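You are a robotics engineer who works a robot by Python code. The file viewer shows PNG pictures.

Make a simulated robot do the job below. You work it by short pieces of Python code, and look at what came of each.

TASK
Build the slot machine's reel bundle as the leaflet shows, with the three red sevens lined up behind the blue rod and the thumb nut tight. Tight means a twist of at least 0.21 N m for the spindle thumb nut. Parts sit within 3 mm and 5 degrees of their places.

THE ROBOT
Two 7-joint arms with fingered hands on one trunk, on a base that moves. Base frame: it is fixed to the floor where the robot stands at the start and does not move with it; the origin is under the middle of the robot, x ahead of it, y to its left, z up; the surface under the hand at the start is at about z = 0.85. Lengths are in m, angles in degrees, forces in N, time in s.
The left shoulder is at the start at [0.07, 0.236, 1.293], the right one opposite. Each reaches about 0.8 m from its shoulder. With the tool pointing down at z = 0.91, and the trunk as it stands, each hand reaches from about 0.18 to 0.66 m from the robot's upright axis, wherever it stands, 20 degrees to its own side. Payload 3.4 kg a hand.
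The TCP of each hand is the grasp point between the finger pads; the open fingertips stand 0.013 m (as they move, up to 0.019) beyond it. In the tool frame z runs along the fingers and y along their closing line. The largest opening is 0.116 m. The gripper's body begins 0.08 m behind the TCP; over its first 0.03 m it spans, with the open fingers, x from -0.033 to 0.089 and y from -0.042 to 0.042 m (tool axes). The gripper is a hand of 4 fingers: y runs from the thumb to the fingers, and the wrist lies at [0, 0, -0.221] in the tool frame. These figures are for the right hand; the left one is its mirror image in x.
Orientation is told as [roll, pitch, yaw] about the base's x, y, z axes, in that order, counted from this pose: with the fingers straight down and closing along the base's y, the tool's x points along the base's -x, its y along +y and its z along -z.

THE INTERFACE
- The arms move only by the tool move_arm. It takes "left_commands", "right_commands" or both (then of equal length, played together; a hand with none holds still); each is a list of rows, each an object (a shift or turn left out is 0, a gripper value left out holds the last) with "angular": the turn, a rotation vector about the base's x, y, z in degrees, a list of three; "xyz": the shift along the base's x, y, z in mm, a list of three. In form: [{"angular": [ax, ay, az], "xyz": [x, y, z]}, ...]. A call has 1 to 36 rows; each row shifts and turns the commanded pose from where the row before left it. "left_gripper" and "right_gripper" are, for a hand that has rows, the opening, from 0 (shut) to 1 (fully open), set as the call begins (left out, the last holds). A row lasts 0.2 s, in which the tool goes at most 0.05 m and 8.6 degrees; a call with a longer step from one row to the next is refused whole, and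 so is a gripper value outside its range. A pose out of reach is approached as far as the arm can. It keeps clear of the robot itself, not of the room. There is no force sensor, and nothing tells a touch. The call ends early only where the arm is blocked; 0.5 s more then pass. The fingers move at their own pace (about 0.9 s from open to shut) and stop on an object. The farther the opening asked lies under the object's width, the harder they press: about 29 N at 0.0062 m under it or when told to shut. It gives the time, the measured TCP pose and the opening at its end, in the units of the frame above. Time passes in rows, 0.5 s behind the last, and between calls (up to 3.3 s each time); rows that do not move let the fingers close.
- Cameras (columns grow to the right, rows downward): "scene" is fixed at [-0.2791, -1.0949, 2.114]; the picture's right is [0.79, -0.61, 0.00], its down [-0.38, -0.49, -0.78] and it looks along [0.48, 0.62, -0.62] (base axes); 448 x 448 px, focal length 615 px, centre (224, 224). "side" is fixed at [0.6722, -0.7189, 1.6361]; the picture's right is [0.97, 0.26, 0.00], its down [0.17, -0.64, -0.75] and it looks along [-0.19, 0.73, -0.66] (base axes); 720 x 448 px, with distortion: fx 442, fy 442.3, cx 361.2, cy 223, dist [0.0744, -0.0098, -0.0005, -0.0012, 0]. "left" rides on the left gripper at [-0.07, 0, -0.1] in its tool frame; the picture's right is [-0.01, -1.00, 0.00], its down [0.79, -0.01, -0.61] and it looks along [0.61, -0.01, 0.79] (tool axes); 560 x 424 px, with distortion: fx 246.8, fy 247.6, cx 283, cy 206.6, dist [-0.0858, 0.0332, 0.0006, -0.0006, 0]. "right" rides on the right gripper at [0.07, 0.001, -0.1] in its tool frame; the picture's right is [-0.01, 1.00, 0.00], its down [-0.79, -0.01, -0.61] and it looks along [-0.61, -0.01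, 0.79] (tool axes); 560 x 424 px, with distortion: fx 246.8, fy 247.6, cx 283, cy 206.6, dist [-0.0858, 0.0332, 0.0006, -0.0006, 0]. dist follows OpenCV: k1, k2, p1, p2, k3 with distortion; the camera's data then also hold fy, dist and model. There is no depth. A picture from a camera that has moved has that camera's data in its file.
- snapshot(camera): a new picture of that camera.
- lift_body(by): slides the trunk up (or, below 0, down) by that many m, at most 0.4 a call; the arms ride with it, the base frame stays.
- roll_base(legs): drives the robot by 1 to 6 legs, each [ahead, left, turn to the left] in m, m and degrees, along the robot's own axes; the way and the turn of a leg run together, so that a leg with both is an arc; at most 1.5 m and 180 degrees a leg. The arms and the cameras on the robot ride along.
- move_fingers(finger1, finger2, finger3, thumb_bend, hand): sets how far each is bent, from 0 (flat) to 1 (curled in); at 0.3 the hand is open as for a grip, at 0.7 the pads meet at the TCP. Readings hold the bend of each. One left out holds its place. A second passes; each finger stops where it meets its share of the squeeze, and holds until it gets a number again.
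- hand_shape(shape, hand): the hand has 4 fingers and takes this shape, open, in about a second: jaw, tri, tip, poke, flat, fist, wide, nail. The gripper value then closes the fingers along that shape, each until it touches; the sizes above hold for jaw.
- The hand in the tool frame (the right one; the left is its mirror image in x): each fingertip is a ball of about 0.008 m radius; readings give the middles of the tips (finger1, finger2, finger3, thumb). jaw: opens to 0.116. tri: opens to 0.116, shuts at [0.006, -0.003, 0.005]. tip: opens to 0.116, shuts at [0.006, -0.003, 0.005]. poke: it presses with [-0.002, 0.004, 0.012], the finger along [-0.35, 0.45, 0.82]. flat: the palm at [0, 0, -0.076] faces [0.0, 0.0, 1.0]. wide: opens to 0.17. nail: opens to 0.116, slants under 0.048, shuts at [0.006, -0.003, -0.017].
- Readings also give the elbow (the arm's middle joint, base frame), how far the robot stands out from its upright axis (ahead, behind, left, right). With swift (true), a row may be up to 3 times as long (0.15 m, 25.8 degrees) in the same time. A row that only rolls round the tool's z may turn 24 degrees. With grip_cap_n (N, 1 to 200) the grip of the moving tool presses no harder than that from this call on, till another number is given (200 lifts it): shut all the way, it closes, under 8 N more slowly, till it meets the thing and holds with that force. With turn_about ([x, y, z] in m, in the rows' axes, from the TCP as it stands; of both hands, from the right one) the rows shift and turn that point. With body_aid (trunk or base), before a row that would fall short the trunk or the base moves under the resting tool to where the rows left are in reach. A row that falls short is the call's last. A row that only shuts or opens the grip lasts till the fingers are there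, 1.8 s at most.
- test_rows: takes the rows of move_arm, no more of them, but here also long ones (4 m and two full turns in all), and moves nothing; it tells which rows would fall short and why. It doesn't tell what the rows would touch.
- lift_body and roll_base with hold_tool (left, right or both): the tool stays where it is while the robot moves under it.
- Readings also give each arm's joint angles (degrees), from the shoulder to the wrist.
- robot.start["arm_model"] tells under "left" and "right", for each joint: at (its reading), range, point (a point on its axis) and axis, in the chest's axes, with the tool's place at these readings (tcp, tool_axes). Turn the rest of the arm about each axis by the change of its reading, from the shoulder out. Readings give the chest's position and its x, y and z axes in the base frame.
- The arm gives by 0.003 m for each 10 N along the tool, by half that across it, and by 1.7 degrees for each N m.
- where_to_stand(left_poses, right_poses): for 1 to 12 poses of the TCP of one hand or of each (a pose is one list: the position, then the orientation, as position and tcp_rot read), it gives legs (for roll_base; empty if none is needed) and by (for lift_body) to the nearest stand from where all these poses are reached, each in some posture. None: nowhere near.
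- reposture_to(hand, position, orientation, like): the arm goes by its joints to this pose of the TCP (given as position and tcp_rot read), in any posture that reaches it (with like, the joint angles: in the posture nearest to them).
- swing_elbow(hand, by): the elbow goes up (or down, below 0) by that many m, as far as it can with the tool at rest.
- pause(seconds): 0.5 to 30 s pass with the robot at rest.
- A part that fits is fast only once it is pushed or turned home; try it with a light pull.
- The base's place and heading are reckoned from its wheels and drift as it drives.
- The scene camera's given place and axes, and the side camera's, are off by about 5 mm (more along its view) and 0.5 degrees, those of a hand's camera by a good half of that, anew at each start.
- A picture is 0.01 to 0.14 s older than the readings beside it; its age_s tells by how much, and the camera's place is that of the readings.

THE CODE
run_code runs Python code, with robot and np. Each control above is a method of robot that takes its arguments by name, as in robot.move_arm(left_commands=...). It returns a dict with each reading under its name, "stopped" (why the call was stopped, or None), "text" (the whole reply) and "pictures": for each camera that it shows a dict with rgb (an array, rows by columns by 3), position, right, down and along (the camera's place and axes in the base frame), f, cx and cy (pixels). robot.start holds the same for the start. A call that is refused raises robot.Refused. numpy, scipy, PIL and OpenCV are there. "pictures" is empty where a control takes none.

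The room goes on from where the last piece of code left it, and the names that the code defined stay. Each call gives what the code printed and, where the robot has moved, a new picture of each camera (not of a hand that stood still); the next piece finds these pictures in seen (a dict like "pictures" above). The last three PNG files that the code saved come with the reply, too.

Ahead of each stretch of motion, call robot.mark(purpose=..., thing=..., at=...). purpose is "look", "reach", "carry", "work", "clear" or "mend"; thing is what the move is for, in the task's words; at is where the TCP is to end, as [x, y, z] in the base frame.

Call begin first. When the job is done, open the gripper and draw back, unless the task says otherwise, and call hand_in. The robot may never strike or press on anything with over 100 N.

Request:
begin()

```text
The code runs in /workdir/runs/start0.
clock: 0.0
left_position: [0.3606, 0.1975, 1.2539]
left_tcp_rot: [-0.1, 0.0, 0.1]
left_opening: 0.1159
left_shape: jaw
left_bend: [0.3, 0.3, 0.3, 0.3]
left_fingertips: [[-0.0196, 0.0656, 0.0049], [0.019, 0.0658, 0.0043], [0.0184, -0.0657, 0.0053], [-0.0181, -0.0655, 0.005]]
left_joint angles: [112.6, 56.9, -79.1, 119.1, -63.6, 109.0, -22.0]
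left_elbow: [0.2303, 0.4524, 1.3642]
right_position: [0.5189, -0.2387, 1.2397]
right_tcp_rot: [0.0, 0.1, 0.1]
right_opening: 0.1158
right_shape: jaw
right_bend: [0.3, 0.3, 0.3, 0.3]
right_fingertips: [[0.0191, 0.0656, 0.0049], [-0.0194, 0.0665, 0.0048], [-0.0188, -0.0667, 0.0051], [0.0186, -0.0657, 0.0048]]
right_joint angles: [103.9, 43.0, -79.7, 81.7, -82.4, 110.8, 131.0]
right_elbow: [0.28, -0.405, 1.3503]
trunk travel left (down, up): [-0.8, 0.14]
robot x, y, heading: [0.0016, -0.0038, -0.2]
stands out: [0.567, 0.263, 0.516, 0.472]
chest position: [0.0026, -0.0002, 1.2931]
chest axes: [[1.0, 0.0, -0.0027], [0.0, 1.0, 0.0], [0.0027, 0.0, 1.0]]
at 0 s; pictures: scene, right, left, side
```

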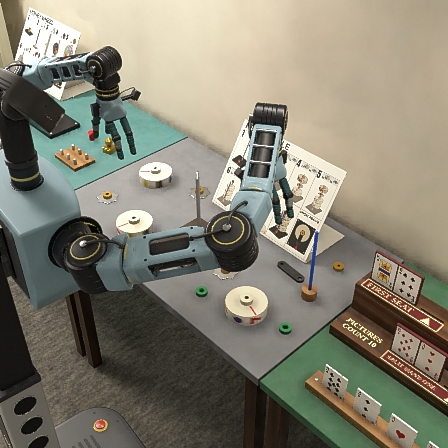

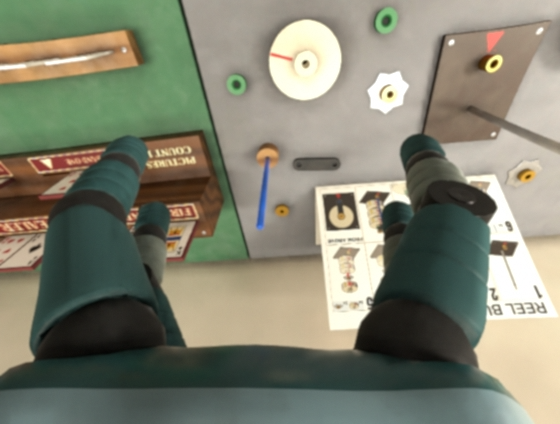

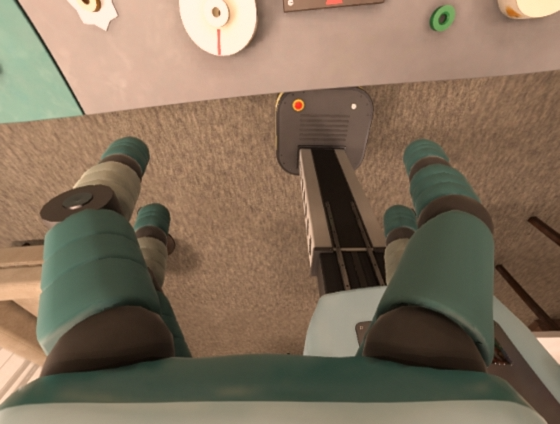

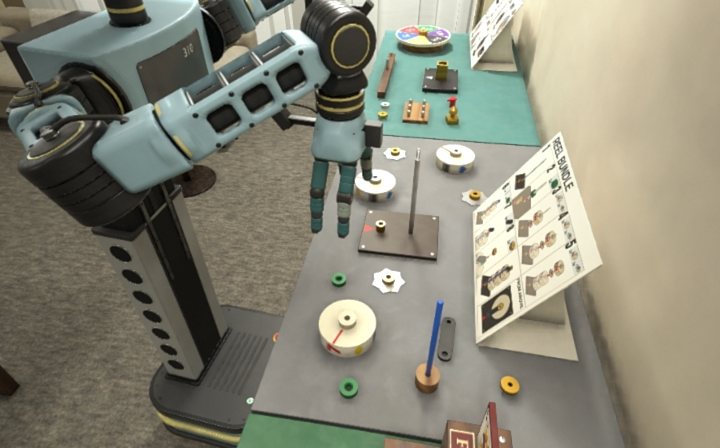

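```python
import numpy as np, cv2, json
from PIL import Image
print(robot.start.keys())
for k,v in robot.start['pictures'].items():
    print(k, {a:(b if a!='rgb' else b.shape) for a,b in v.items()})
print(json.dumps(robot.start['arm_model'],default=str))
def crop(img,box,s,name):
    im=Image.fromarray(img).crop(box); im=im.resize((int(im.width*s),int(im.height*s)),Image.LANCZOS); im.save(name)
P=robot.start['pictures']
crop(P['side']['rgb'],(440,110,640,370),5,'a.png')
crop(np.ascontiguousarray(P['right']['rgb'][::-1,::-1]),(0,80,280,270),5,'b.png')
crop(P['scene']['rgb'],(190,100,370,290),6,'c.png')
```

```text
dict_keys(['stopped', 'text', 'clock', 'left_position', 'left_tcp_rot', 'left_opening', 'left_shape', 'left_bend', 'left_fingertips', 'left_joint angles', 'left_elbow', 'right_position', 'right_tcp_rot', 'right_opening', 'right_shape', 'right_bend', 'right_fingertips', 'right_joint angles', 'right_elbow', 'trunk travel left (down, up)', 'robot x, y, heading', 'stands out', 'chest position', 'chest axes', 'pictures', 'arm_model'])
scene {'position': array([-0.2791, -1.0949,  2.114 ]), 'right': array([ 0.7905, -0.6125,  0.    ]), 'down': array([-0.3816, -0.4926, -0.7821]), 'along': array([ 0.479 ,  0.6183, -0.6231]), 'f': 615.4, 'cx': 224.0, 'cy': 224.0, 'age_s': 0.116, 'rgb': (448, 448, 3)}
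right {'position': array([ 0.4471, -0.2369,  1.339 ]), 'right': array([ 7.8e-03,  1.0e+00, -1.0e-04]), 'down': array([ 0.7945, -0.0062,  0.6072]), 'along': array([ 0.6072, -0.0049, -0.7945]), 'f': 246.8, 'cx': 283.0, 'cy': 206.6, 'fy': 247.6, 'dist': array([-0.0858,  0.0332,  0.0006, -0.0006,  0.    ]), 'model': 'radial', 'age_s': 0.138, 'rgb': (424, 560, 3)}
left {'position': array([0.4314, 0.1973, 1.3515]), 'right': array([ 0.0128, -0.9999, -0.    ]), 'down': array([-0.7938, -0.0101,  0.6081]), 'along': array([-0.6081, -0.0077, -0.7939]), 'f': 246.8, 'cx': 283.0, 'cy': 206.6, 'fy': 247.6, 'dist': array([-0.0858,  0.0332,  0.0006, -0.0006,  0.    ]), 'model': 'radial', 'age_s': 0.112, 'rgb': (424, 560, 3)}
side {'position': array([ 0.6722, -0.7189,  1.6361]), 'right': array([0.9665, 0.2566, 0.    ]), 'down': array([ 0.1689, -0.6361, -0.7529]), 'along': array([-0.1932,  0.7277, -0.6581]), 'f': 442.0, 'cx': 361.2, 'cy': 223.0, 'fy': 442.3, 'dist': array([ 0.0744, -0.0098, -0.0005, -0.0012,  0.    ]), 'model': 'radial', 'age_s': 0.132, 'rgb': (448, 720, 3)}
{"left": {"at": [112.6, 56.88, -79.1, 119.07, -63.57, 108.98, -21.98], "range": [[-66.0, 170.0], [-23.0, 147.0], [-147.0, 147.0], [2.0, 144.0], [-164.0, 164.0], [-115.0, 115.0], [-172.0, 172.0]], "point": [[0.0664, 0.1691, 0.0003], [0.0664, 0.236, 0.0003], [0.1078, 0.3048, 0.0176], [0.2239, 0.4497, 0.0722], [0.2805, 0.3782, 0.1162], [0.3535, 0.1974, 0.1839], [0.3538, 0.1973, 0.1289]], "axis": [[0.0, -1.0, 0.0], [-0.3869, 0.0, 0.9221], [-0.5039, -0.8375, -0.2114], [0.5259, -0.1033, -0.8442], [-0.3541, 0.8759, -0.3278], [0.9266, 0.3761, 0.0039], [-0.0047, 0.0011, 1.0]], "slides": [false, false, false, false, false, false, false], "tcp": [0.3546, 0.1972, -0.0376], "tool_axes": [[-1.0, -0.002, -0.0047], [-0.002, 1.0, -0.0011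], [0.0047, -0.0011, -1.0]]}, "right": {"at": [103.85, 43.02, -79.67, 81.71, -82.38, 110.8, 131.0], "range": [[-66.0, 170.0], [-23.0, 147.0], [-147.0, 147.0], [2.0, 144.0], [-164.0, 164.0], [-115.0, 115.0], [-172.0, 172.0]], "point": [[0.0664, -0.1692, 0.0003], [0.0664, -0.2361, 0.0003], [0.1247, -0.2921, 0.0148], [0.2779, -0.4021, 0.0583], [0.3639, -0.3649, 0.0967], [0.5091, -0.2383, 0.1707], [0.5094, -0.2383, 0.1157]], "axis": [[0.0, -1.0, 0.0], [0.2421, 0.0, -0.9703], [0.7094, -0.6822, 0.177], [-0.3568, -0.1311, 0.9249], [0.7038, 0.6134, 0.3584], [-0.6562, 0.7546, -0.0029], [0.0046, 0.0002, -1.0]], "slides": [false, false, false, false, false, false, false], "tcp": [0.5101, -0.2382, -0.0507], "tool_axes": [[-1.0, -0.0002, -0.0046], [-0.0002, 1.0, 0.0002], [0.0046, 0.0002, -1.0]]}}
at 0 s; pictures: a.png, b.png, c.png
```

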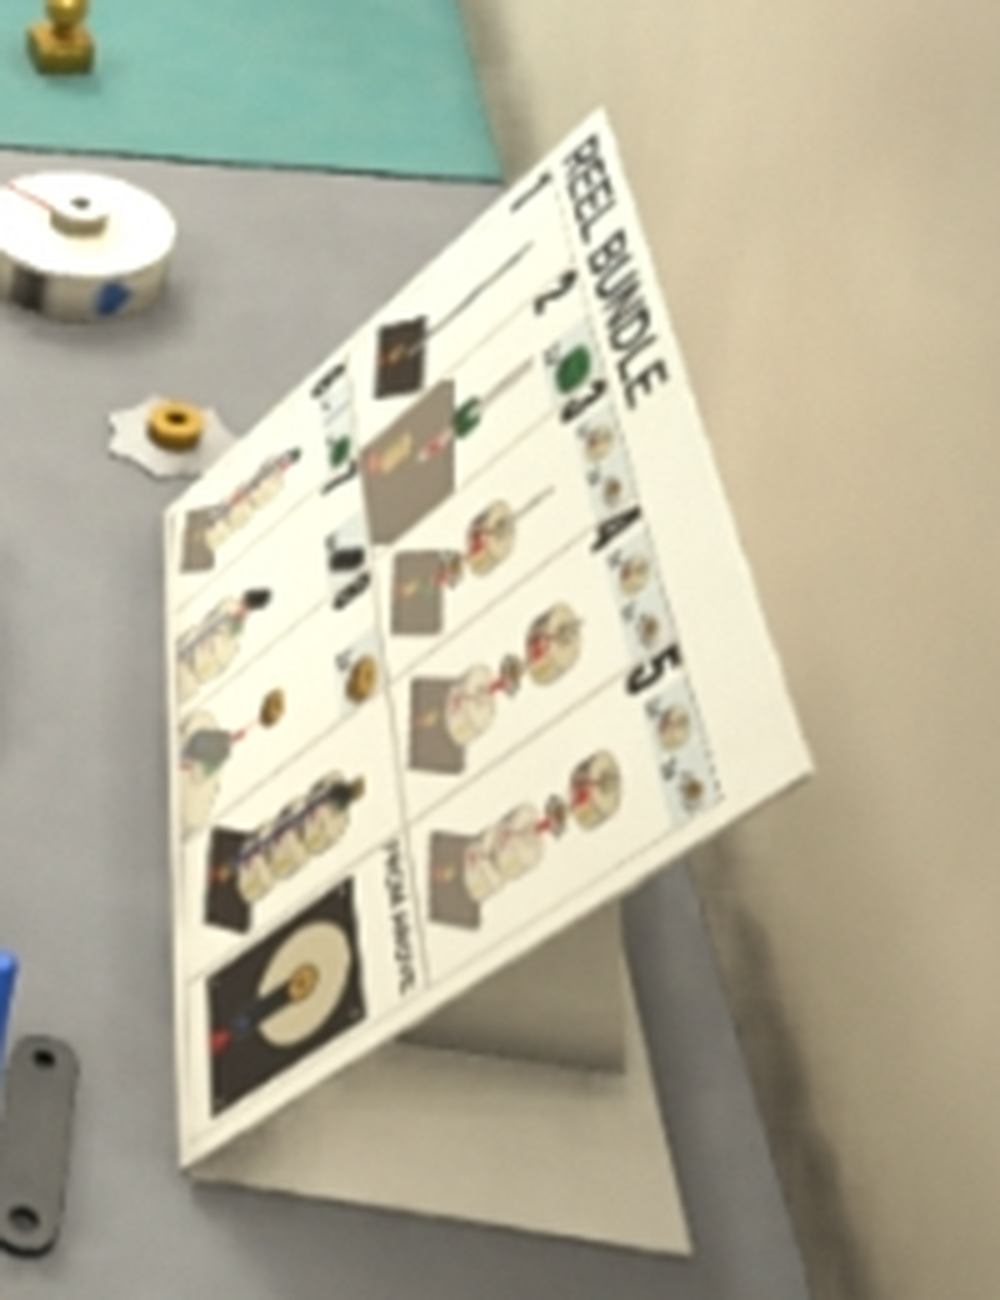

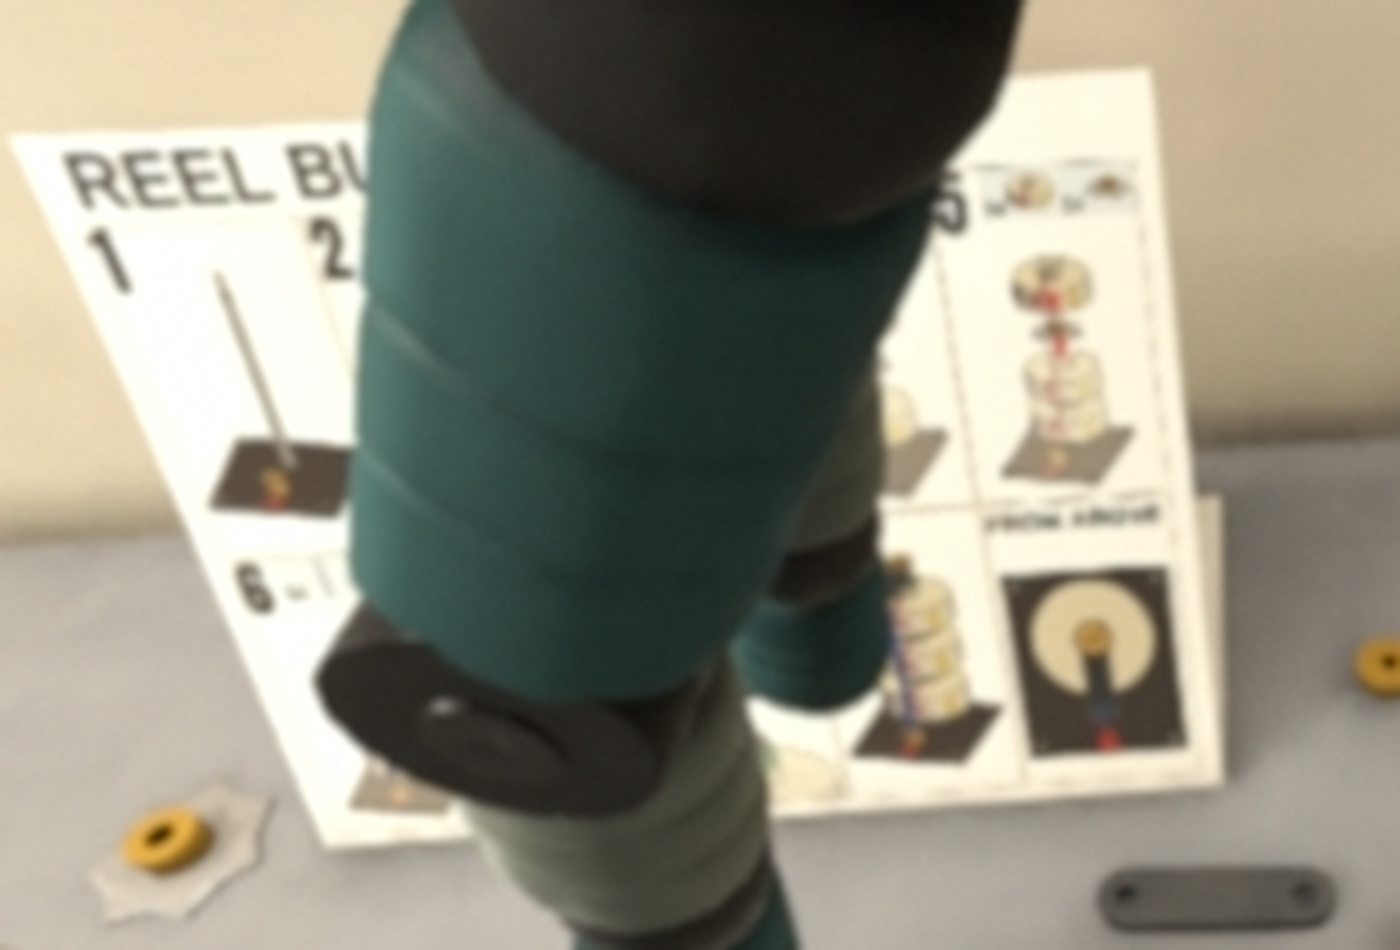

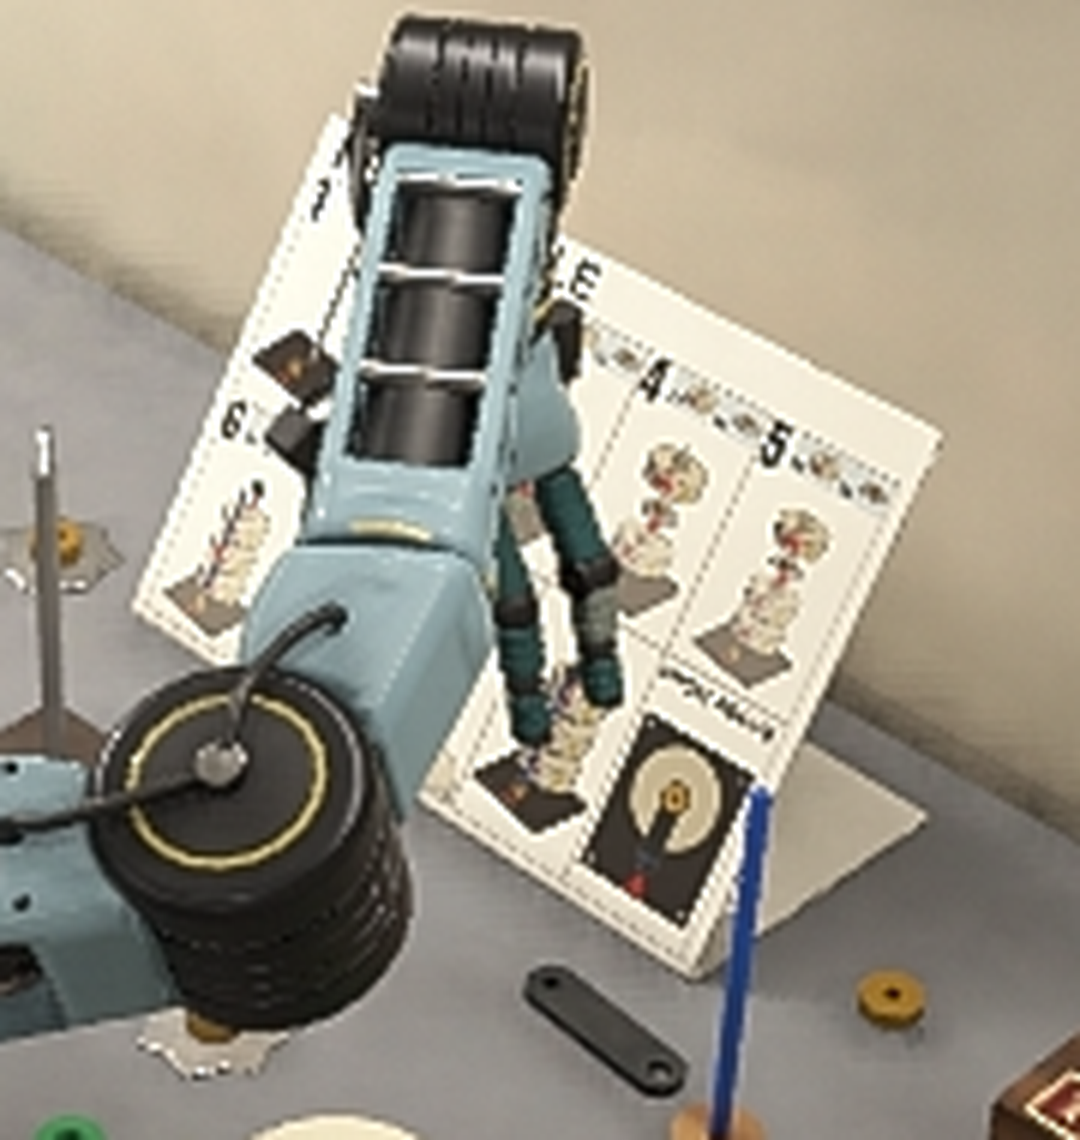

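```python
from scipy.spatial.transform import Rotation as Rot
def Kd(c):
    K=np.array([[c['f'],0,c['cx']],[0,c.get('fy',c['f']),c['cy']],[0,0,1.]])
    return K, np.array(c.get('dist',np.zeros(5)),float)
def Rc(c):
    M=np.array([c['right'],c['down'],c['along']],float)
    u,s,vt=np.linalg.svd(M); return u@vt
def proj(c,X):
    X=np.atleast_2d(np.array(X,float)); K,d=Kd(c)
    Y=(X-c['position'])@Rc(c).T
    p,_=cv2.projectPoints(Y.reshape(-1,1,3),np.zeros(3),np.zeros(3),K,d)
    return p.reshape(-1,2)
def ray(c,uv):
    K,d=Kd(c); uv=np.atleast_2d(np.array(uv,float))
    n=cv2.undistortPointsIter(uv.reshape(-1,1,2),K,d,None,None,(cv2.TERM_CRITERIA_COUNT|cv2.TERM_CRITERIA_EPS,50,1e-10)).reshape(-1,2)
    v=np.c_[n,np.ones(len(n))]@Rc(c)
    return v/np.linalg.norm(v,axis=1,keepdims=True)
def onz(c,uv,z):
    v=ray(c,uv); t=(z-c['position'][2])/v[:,2]
    return c['position']+v*t[:,None]
def tri(obs):
    A=np.zeros((3,3));b=np.zeros(3)
    for c,uv in obs:
        v=ray(c,uv)[0]; M=np.eye(3)-np.outer(v,v); A+=M; b+=M@c['position']
    X=np.linalg.solve(A,b)
    return X,[np.round(proj(c,X)[0]-uv,1) for c,uv in obs]
def zoom(c,box,s,name,grid=10,rot=False):
    img=c['rgb'] if isinstance(c,dict) else c
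    x0,y0,x1,y1=box
    M=np.array([[s,0,-x0*s+ s*0.0],[0,s,-y0*s]],float)
    out=cv2.warpAffine(img,M,(int((x1-x0)*s),int((y1-y0)*s)),flags=cv2.INTER_CUBIC)
    if grid:
        for x in range(int(np.ceil(x0/grid))*grid,x1,grid):
            X=int((x-x0)*s); cv2.line(out,(X,0),(X,8),(255,0,255),1); cv2.putText(out,str(x),(X-10,20),0,0.35,(255,0,255),1)
        for y in range(int(np.ceil(y0/grid))*grid,y1,grid):
            Y=int((y-y0)*s); cv2.line(out,(0,Y),(8,Y),(255,0,255),1); cv2.putText(out,str(y),(10,Y+4),0,0.35,(255,0,255),1)
    if name: Image.fromarray(out).save(name)
    return out
zoom(P['side'],(300,130,540,420),4.5,'a.png')
zoom(P['right'],(210,0,560,240),4,'b.png')
src=np.float32([[440+601/5,110+107/5],[440+815/5,110+772/5],[440+182/5,110+1168/5],[440+166/5,110+511/5]])
H=cv2.getPerspectiveTransform(src,np.float32([[0,0],[1400,0],[1400,1100],[0,1100]]))
Image.fromarray(cv2.warpPerspective(P['side']['rgb'],H,(1400,1100),flags=cv2.INTER_CUBIC)).save('c.png')
```

```text
at 0 s; pictures: a.png, b.png, c.png
```

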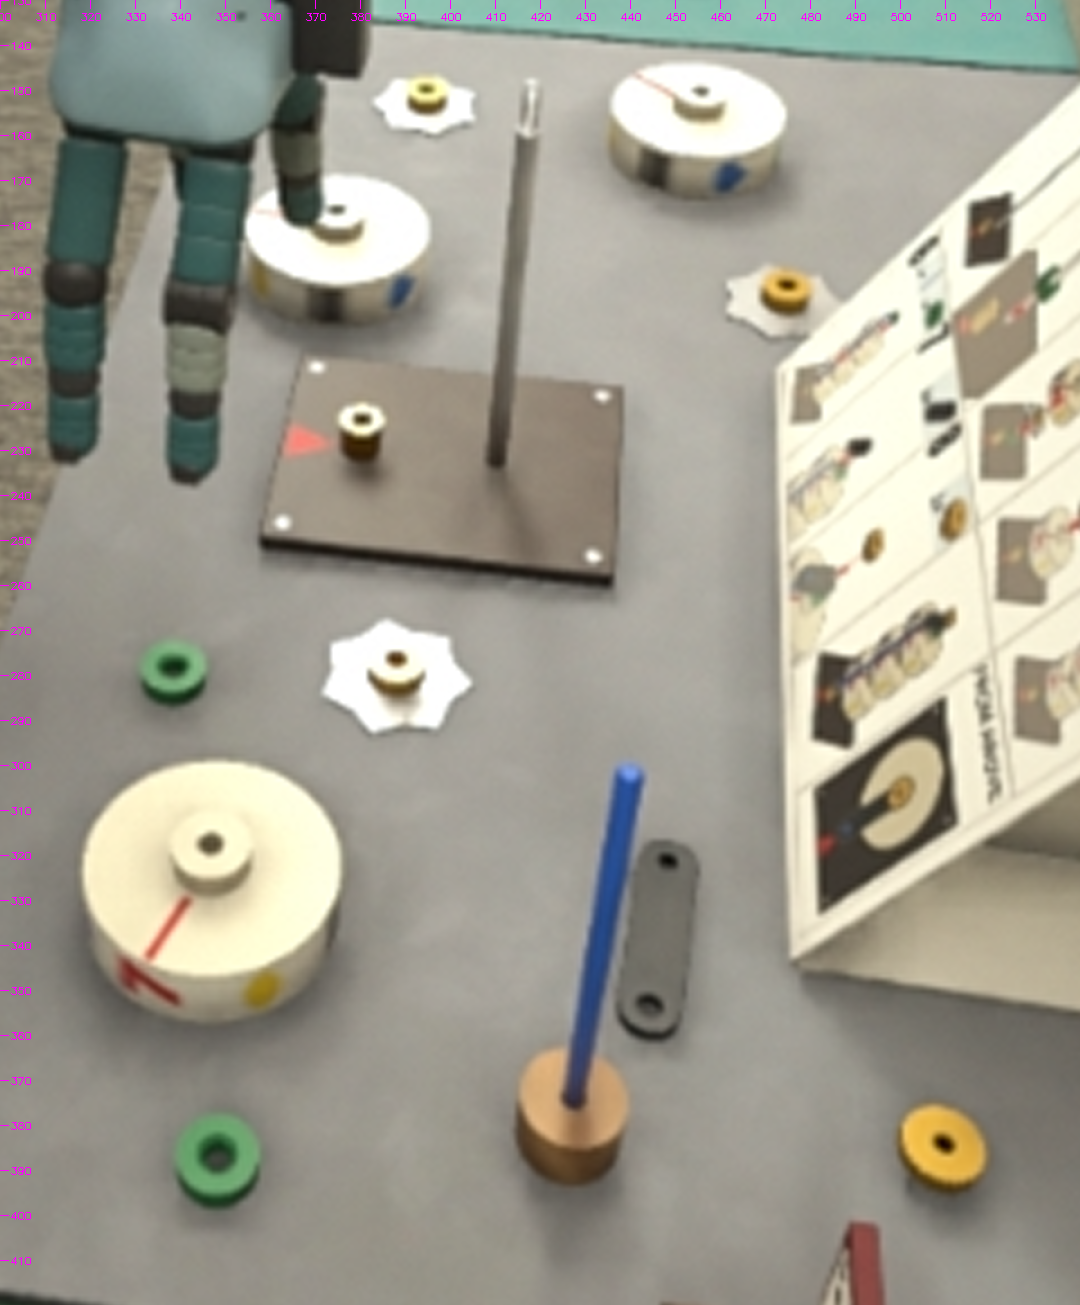

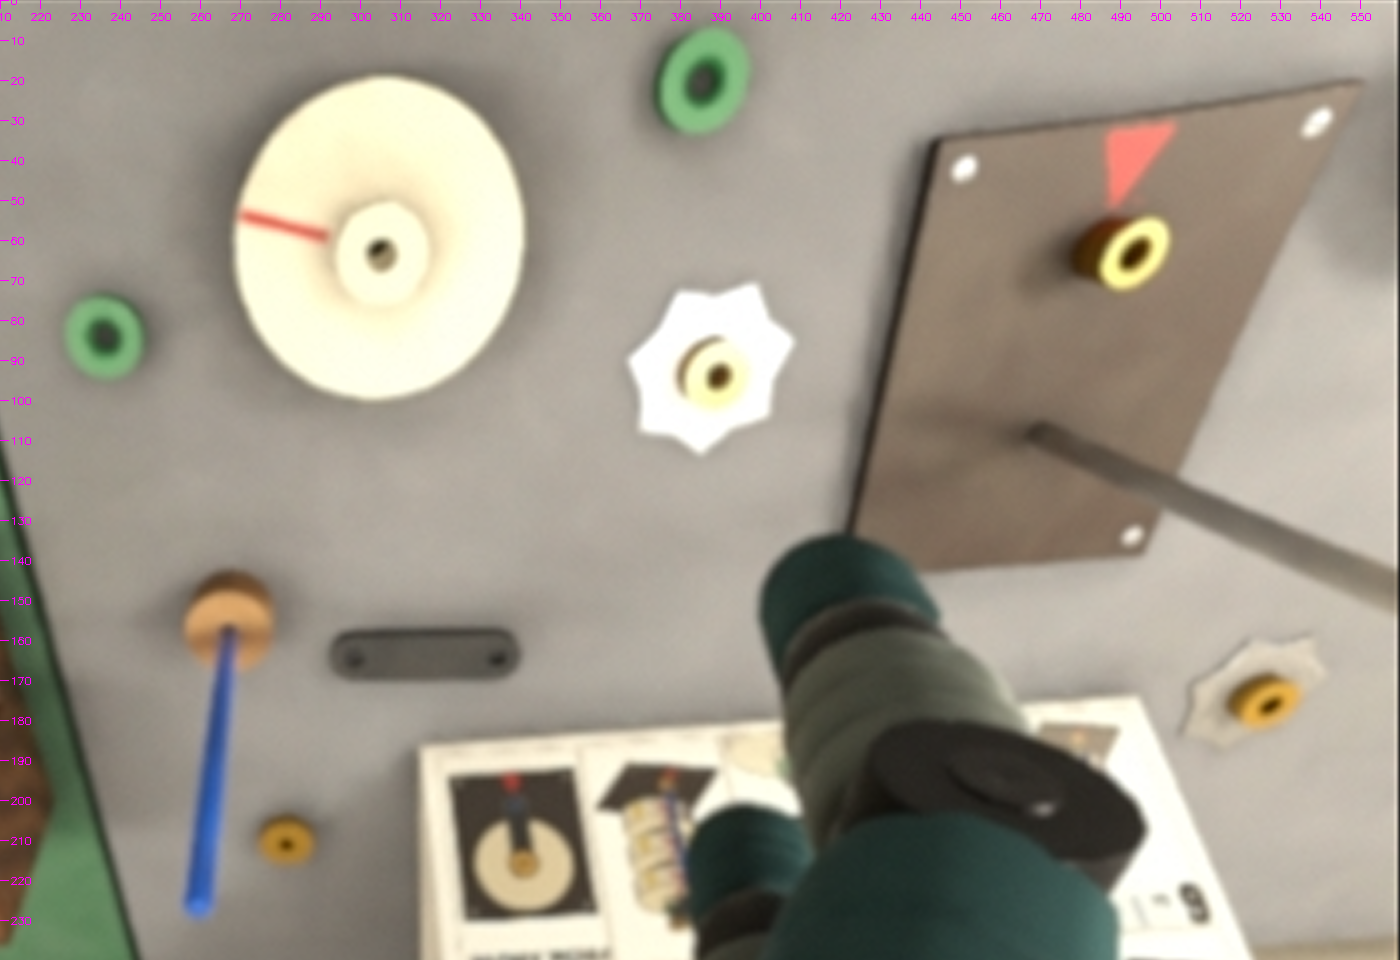

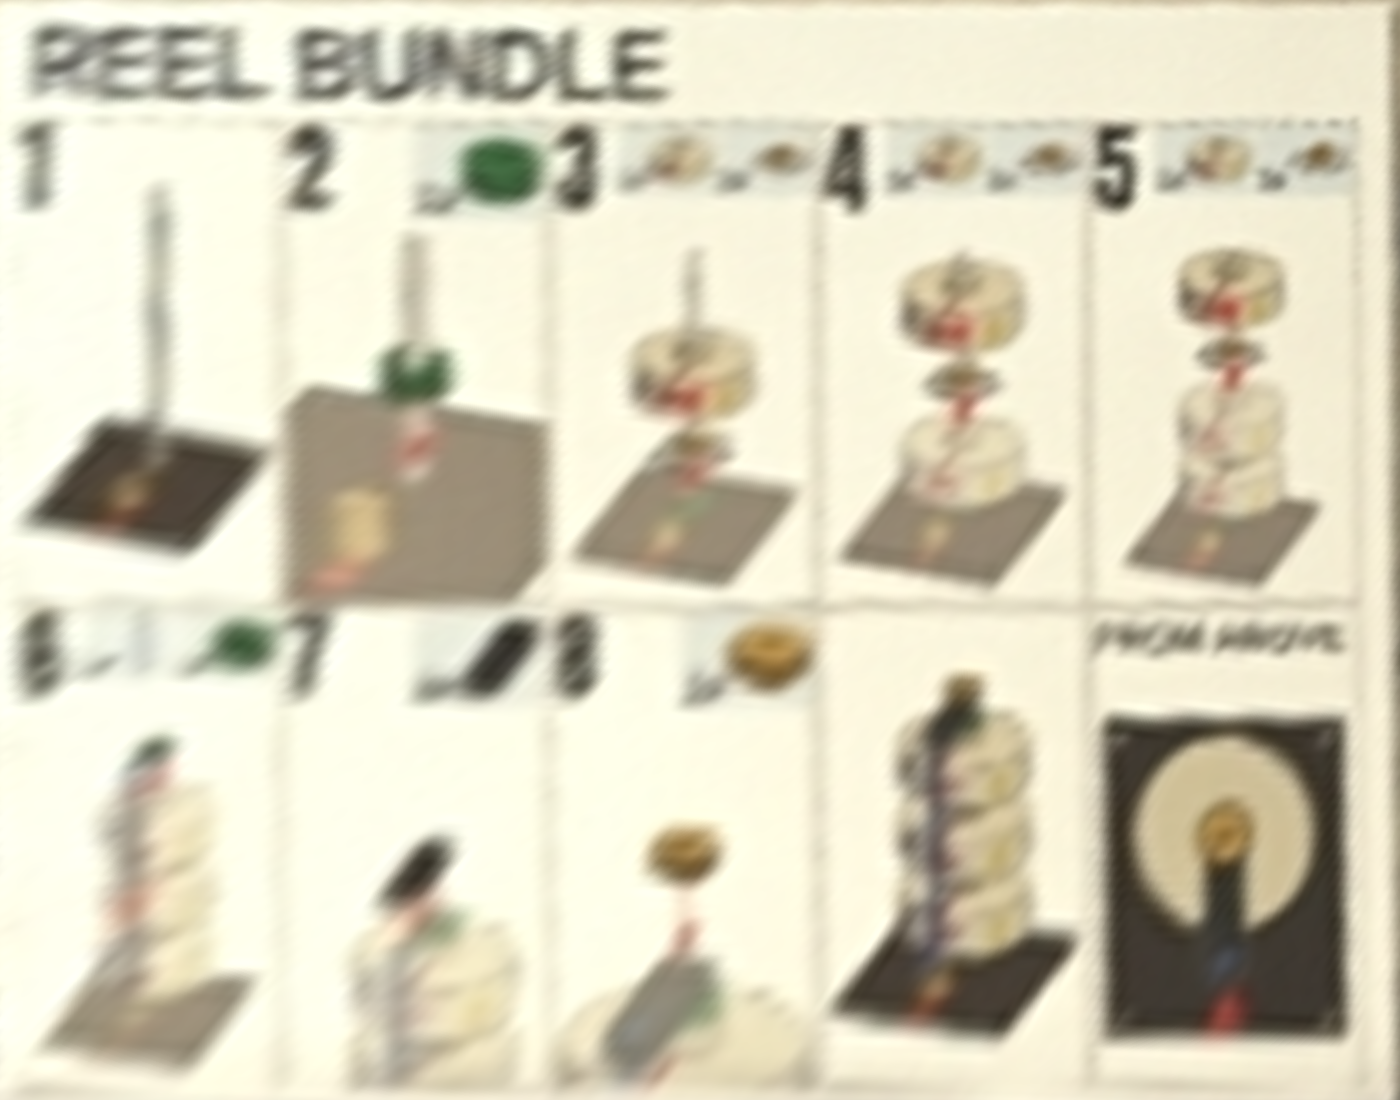

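```python
S,R_,L_,C=P['side'],P['right'],P['left'],P['scene']
def a2(x,y): return (300+x/4.5,130+y/4.5)
def b2(x,y): return (210+x/4,y/4)
pts={
'greenA':(a2(174,666),b2(703,80)),
'greenB':(a2(217,1155),b2(104,337)),
'reelA hub':(a2(210,844),b2(381,255)),
'starA':(a2(397,659),b2(719,376)),
'socket':(a2(361,419),b2(1134,253)),
'spindle foot':(a2(496,461),b2(1040,433)),
'screw1':(a2(283,522),b2(964,167)),
'screw2':(a2(317,367),b2(1317,122)),
'screw3':(a2(602,396),b2(1132,536)),
'starC':(a2(787,285),b2(1270,706)),
'rod top':(a2(629,773),b2(198,908)),
'rod foot':(a2(574,1100),b2(228,630)),
'linkA':(a2(667,860),b2(498,658)),
'linkB':(a2(650,1004),b2(354,658)),
'nut':(a2(944,1143),b2(286,845)),
}
np.set_printoptions(precision=4,suppress=True,linewidth=160)
for k,(a,b) in pts.items():
    print(k,*tri([(S,a),(R_,b)]))
zoom(C,(80,150,360,350),5,'a.png')
zoom(L_,(50,0,560,80),3,'b.png')
```

```text
greenA [ 0.4433 -0.0737  0.8703] [array([-1.7,  0.5]), array([0.9, 2.7])]
greenB [ 0.5378 -0.3195  0.8667] [array([-2. ,  0.5]), array([1.1, 2. ])]
reelA hub [ 0.5012 -0.2009  0.907 ] [array([-1.6,  0.5]), array([1. , 2.1])]
starA [ 0.5533 -0.0411  0.8705] [array([-1.4,  0.9]), array([1.1, 1.8])]
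socket [0.4982 0.1158 0.8882] [array([-1.1,  1. ]), array([1.4, 1.7])]
spindle foot [0.5764 0.1258 0.8653] [array([-0.9,  1. ]), array([1.2, 1.3])]
screw1 [0.4705 0.0435 0.8682] [array([-1.4,  0.8]), array([1.1, 2.2])]
screw2 [0.4567 0.1809 0.8659] [array([-0.9,  0.9]), array([1.4, 1.6])]
screw3 [0.6274 0.2003 0.8635] [array([-0.7,  1.1]), array([1.4, 1.1])]
starC [0.7258 0.3324 0.8677] [array([-0.4,  1.1]), array([1.5, 0.8])]
rod top [ 0.6751 -0.2684  1.0911] [array([-2. ,  1.6]), array([1.7, 2.4])]
rod foot [ 0.6752 -0.2687  0.8825] [array([-2.2,  1.2]), array([1.3, 2. ])]
linkA [ 0.7008 -0.125   0.8636] [array([-1.5,  1.2]), array([1.1, 1.5])]
linkB [ 0.7014 -0.2029  0.8629] [array([-1.8,  1.2]), array([1.1, 1.7])]
nut [ 0.8234 -0.2409  0.8711] [array([-1.9,  1.5]), array([1.1, 1.5])]
at 0 s; pictures: a.png, b.png
```

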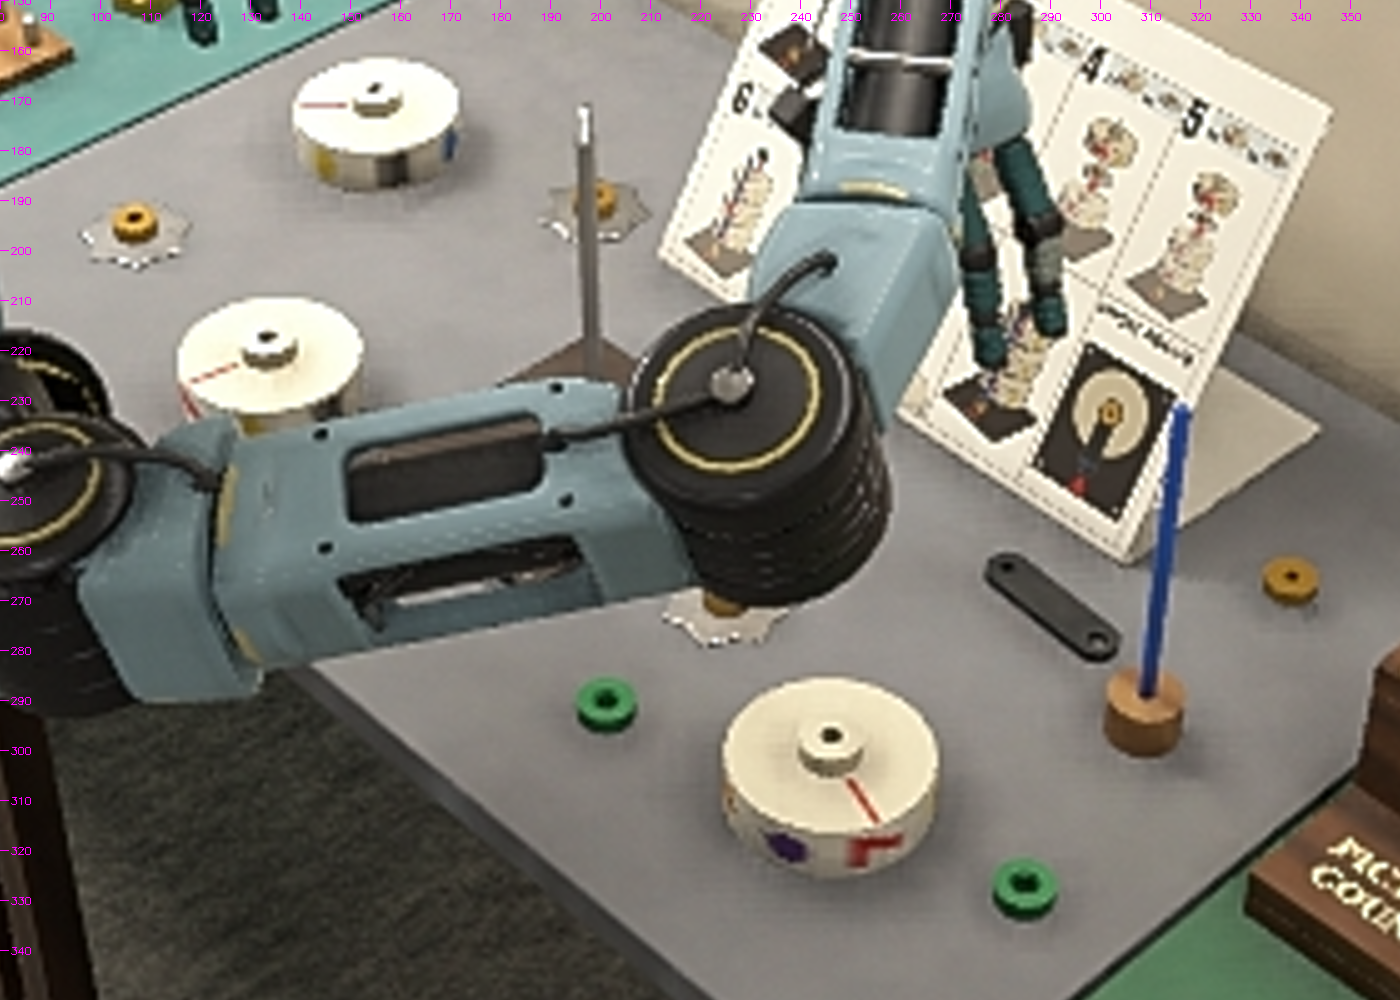

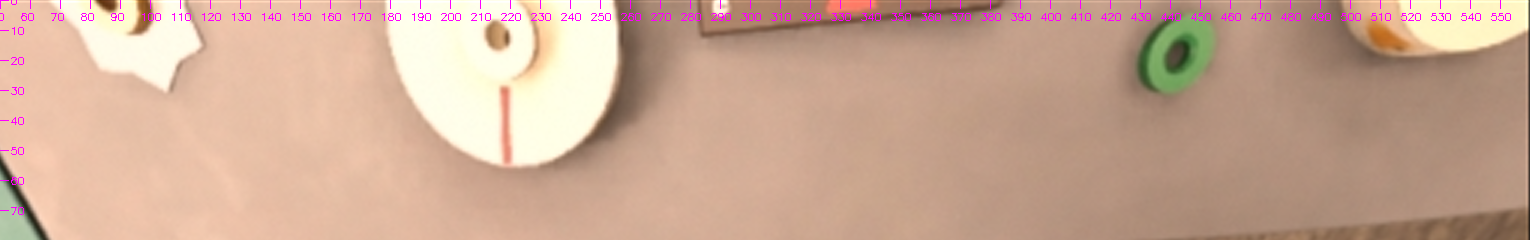

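```python
def c2(x,y): return (80+x/5,150+y/5)
def l2(x,y): return (50+x/3,y/3)
obs={
'greenA':[(S,a2(174,666)),(R_,b2(703,80)),(C,c2(606,699)),(L_,l2(1178,55))],
'greenB':[(S,a2(217,1155)),(R_,b2(104,337)),(C,c2(1025,882))],
'reelA':[(S,a2(210,844)),(R_,b2(381,255)),(C,c2(831,735))],
'reelB':[(S,a2(337,209)),(C,c2(267,337)),(L_,l2(497,37))],
'reelC':[(S,a2(701,91)),(C,c2(375,89))],
'starB':[(S,a2(426,90)),(C,c2(135,217))],
'starC':[(S,a2(787,285)),(R_,b2(1270,706))],
'sptop':[(S,a2(532,82)),(C,c2(585,106))],
'spshoulder':[(S,a2(527,135)),(C,c2(586,146))],
'rodtop':[(S,a2(629,773)),(R_,b2(198,908)),(C,c2(1183,408))],
'rodfoot':[(S,a2(574,1100)),(R_,b2(228,630)),(C,c2(1148,694))],
'linkA':[(S,a2(667,860)),(R_,b2(498,658)),(C,c2(1008,566))],
'linkB':[(S,a2(650,1004)),(R_,b2(354,658)),(C,c2(1098,639))],
'nut':[(S,a2(944,1143)),(R_,b2(286,845)),(C,c2(1291,576))],
}
for k,o in obs.items(): print(k,*tri(o))
for nm,c,a,b,z in [('reelA dia',R_,b2(234,240),b2(524,240),0.895),('hub',R_,b2(334,255),b2(429,255),0.907),('hole',R_,b2(365,255),b2(397,255),0.907),
  ('greenB',R_,b2(66,337),b2(144,337),0.867),('greenB hole',R_,b2(87,337),b2(122,337),0.867),('greenA',S,a2(140,666),a2(207,666),0.867),('greenA hole',S,a2(158,666),a2(190,666),0.867),('greenB',S,a2(176,1155),a2(259,1155),0.867),
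  ('star',S,a2(322,683),a2(472,683),0.858),('starhub',S,a2(369,664),a2(425,664),0.87),('nut',S,a2(900,1143),a2(987,1143),0.871),('rod',S,a2(615,773),a2(644,773),1.09),('spindle',S,a2(516,140),a2(538,140),1.08),('linkw',R_,b2(420,629),b2(420,680),0.862),('linkl',R_,b2(329,655),b2(521,655),0.862)]:
    p=onz(c,[a,b],z); print(nm,np.linalg.norm(p[0]-p[1]))
print('leaflet',onz(S,[a2(778,372),a2(792,963)],0.852))
```

```text
greenA [ 0.4431 -0.0651  0.8645] [array([-0.6, -0.6]), array([5. , 2.7]), array([1.9, 2.1]), array([0.5, 2.9])]
greenB [ 0.5364 -0.317   0.8715] [array([-2.3, -2.3]), array([2. , 1.7]), array([1.9, 1.3])]
reelA [ 0.4996 -0.1982  0.9099] [array([-2. , -1.6]), array([2.9, 1.3]), array([2.2, 1.4])]
reelB [0.4428 0.2985 0.9064] [array([ 0.1, -1.2]), array([1.8, 1.1]), array([-1.6,  2.6])]
reelC [0.6524 0.5078 0.9008] [array([ 0.5, -1.3]), array([0.2, 1.2])]
starB [0.4591 0.5163 0.8677] [array([ 0.5, -1.6]), array([0.3, 1.5])]
starC [0.7258 0.3324 0.8677] [array([-0.4,  1.1]), array([1.5, 0.8])]
sptop [0.5767 0.1377 1.1143] [array([ 0.4, -0.9]), array([0.1, 0.7])]
spshoulder [0.5771 0.1381 1.0845] [array([ 0.5, -1.4]), array([0.2, 1.1])]
rodtop [ 0.6732 -0.2661  1.0954] [array([-2.7, -1.5]), array([3.1, 3.4]), array([1.5, 2. ])]
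rodfoot [ 0.673  -0.2668  0.8889] [array([-3. , -1.8]), array([2. , 2.4]), array([1.6, 1.6])]
linkA [ 0.6987 -0.1234  0.8686] [array([-2.1, -1.1]), array([2.3, 1.7]), array([1.8, 1.6])]
linkB [ 0.6992 -0.2011  0.8677] [array([-2.6, -1.2]), array([2.1, 1.8]), array([1.7, 1.4])]
nut [ 0.8201 -0.2388  0.8765] [array([-3.1, -1.5]), array([1.9, 1.8]), array([1.9, 1.5])]
reelA dia 0.11549976740589268
hub 0.037054533394413544
hole 0.012480141885627566
greenB 0.03476105268366185
greenB hole 0.015597447794792114
greenA 0.03440192761786294
greenA hole 0.016431111683057047
greenB 0.03402378731622355
star 0.07728490442027992
starhub 0.028686060463220156
nut 0.03517599440598599
rod 0.009986223880685041
spindle 0.011071043406242223
linkw 0.030693633213401125
linkl 0.10390808648733668
leaflet [[ 0.7287  0.2689  0.852 ]
 [ 0.7645 -0.1539  0.852 ]]
at 0 s; pictures: none, as the robot has not moved
```

```python
from scipy.spatial.transform import Slerp
from scipy.interpolate import PchipInterpolator
R0=np.diag([-1.,1,-1])
def Rz(a): return Rot.from_euler('z',a,degrees=True).as_matrix()
def Ry(a): return Rot.from_euler('y',a,degrees=True).as_matrix()
def Rx(a): return Rot.from_euler('x',a,degrees=True).as_matrix()
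def rpy2R(r): return Rot.from_euler('xyz',r,degrees=True).as_matrix()@R0
def R2rpy(R): return Rot.from_matrix(R@R0.T).as_euler('xyz',degrees=True)
def ori(psi,th,spin): return Rz(psi)@Ry(-th)@Rz(spin)@R0
# commanded state: x,y,z,psi,theta,spin
cmd={'right':np.r_[robot.start['right_position'],0,0,0.],'left':np.r_[robot.start['left_position'],0,0,0.]}
last=robot.start
def plan(hand,wps,v=0.04,w=8.0,start=None,ease=True,nmin=1):
    Q=np.array([cmd[hand] if start is None else start]+[np.array(q,float) for q in wps])
    def cost(a,b):
        return max(np.linalg.norm(a[:3]-b[:3])/v, np.degrees(Rot.from_matrix(ori(*b[3:])@ori(*a[3:]).T).magnitude())/w)
    seg=[]
    for a,b in zip(Q[:-1],Q[1:]):
        ts=np.linspace(0,1,21); seg.append(max(1e-6,sum(cost(a+(b-a)*t0,a+(b-a)*t1) for t0,t1 in zip(ts[:-1],ts[1:]))))
    T=np.r_[0,np.cumsum(seg)]
    f=PchipInterpolator(T,Q,axis=0) if len(Q)>2 else (lambda t: Q[0]+np.outer(t,Q[1]-Q[0])/T[-1])
    tt=np.linspace(0,T[-1],400); qq=f(tt)
    cs=np.r_[0,np.cumsum([cost(a,b) for a,b in zip(qq[:-1],qq[1:])])]+np.linspace(0,1e-9,400)
    n=max(nmin,int(np.ceil(cs[-1]-1e-6)))
    if ease and n>=3:
        wts=np.r_[0.5,np.ones(n-1),0.5]
    else: wts=np.ones(n)
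    s=np.r_[0,np.cumsum(wts)]/wts.sum()*cs[-1]
    qs=f(np.interp(s,cs,tt)); qs[0]=Q[0]; qs[-1]=Q[-1]
    return qs
def torows(qs):
    return [{'xyz':[float(x) for x in (b[:3]-a[:3])*1000],'angular':[float(x) for x in Rot.from_matrix(ori(*b[3:])@ori(*a[3:]).T).as_rotvec(degrees=True)]} for a,b in zip(qs[:-1],qs[1:])]
def test(hand,qs):
    rows=torows(qs)
    k=int(np.ceil(len(rows)/36))
    if k>1:
        idx=sorted(set(list(range(0,len(qs),k))+[len(qs)-1])); rows=torows(qs[idx])
    r=robot.test_rows(**{hand+'_commands':rows}); print(len(qs)-1,'rows:',r['text']); return r
log=[]
def meas(hand,r=None):
    r=r or last
    return np.array(r[hand+'_position']),rpy2R(r[hand+'_tcp_rot'])
def report(hand,r=None):
    r=r or last
    p,R=meas(hand,r)
    print('stopped',r['stopped'],'t',r['clock'],'| pos',p,'err mm',np.round((p-cmd[hand][:3])*1000,1),'rot err',np.round(Rot.from_matrix(R@ori(*cmd[hand][3:]).T).as_rotvec(degrees=True),2))
    print(' open',r[hand+'_opening'],'bend',r[hand+'_bend'],'tips',r[hand+'_fingertips'])
    print(' joints',r[hand+'_joint angles'],'elbow',r[hand+'_elbow'],'chest',r['chest position'])
def go(hand,qs,grip=None,**kw):
    global last
    rows=torows(qs)
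    for i in range(0,len(rows),36):
        a={hand+'_commands':rows[i:i+36]}
        if grip is not None and i==0: a[hand+'_gripper']=float(grip)
        last=robot.move_arm(**a,**kw)
        cmd[hand]=qs[min(i+36,len(rows))].copy()
        log.append((hand,cmd[hand].copy(),last))
        if last['stopped']: print(last['text']); break
    report(hand); return last
TH=60
def side_pose(hand,c,psi,th=TH,tipz=0.010):
    sp=180 if hand=='right' else 0
    off=np.array([-0.019 if hand=='right' else 0.019,0,tipz])
    return np.r_[np.array(c)-ori(psi,th,sp)@off,psi,th,sp]
q1=side_pose('right',[0.42,-0.08,0.93],25)
qs=plan('right',[q1]); r=test('right',qs)
q2=side_pose('right',[0.443,-0.07,0.86],25)
q3=side_pose('right',[0.576,0.13,1.135],35)
q4=side_pose('right',[0.576,0.13,0.87],35)
r=test('right',plan('right',[q1,q2,q3,q4])); print(r.keys())
```

```text
28 rows: right hand would fall short: row 22, 23, 24, 25, 26, 27, 28 (row 22: joint 5 at its end (1 is at the shoulder); short by 0.003 m and 2.0 degrees; another posture of the arm reaches the last pose; with body_aid the robot looks for a place from which the rows are in reach)
right fingertips at the last pose, as now bent (base frame): [[0.458, -0.133, 0.966], [0.441, -0.141, 0.933], [0.385, -0.022, 0.933], [0.402, -0.014, 0.966]]
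47 rows: right hand would fall short: row 10, 11, 12, 13, 14, 15, 16, 17, 18, 22, 23, 24 (row 10: joint 4 at its end (1 is at the shoulder); short by 0.015 m and 11.0 degrees; another posture of the arm reaches the last pose; with body_aid the robot looks for a place from which the rows are in reach)
right fingertips at the last pose, as now bent (base frame): [[0.622, 0.085, 0.906], [0.607, 0.074, 0.873], [0.531, 0.182, 0.873], [0.547, 0.193, 0.906]]
dict_keys(['stopped', 'text', 'right hand would fall short', 'right fingertips at the last pose, as now bent (base frame)', 'pictures'])
at 0 s; pictures: scene, side
```

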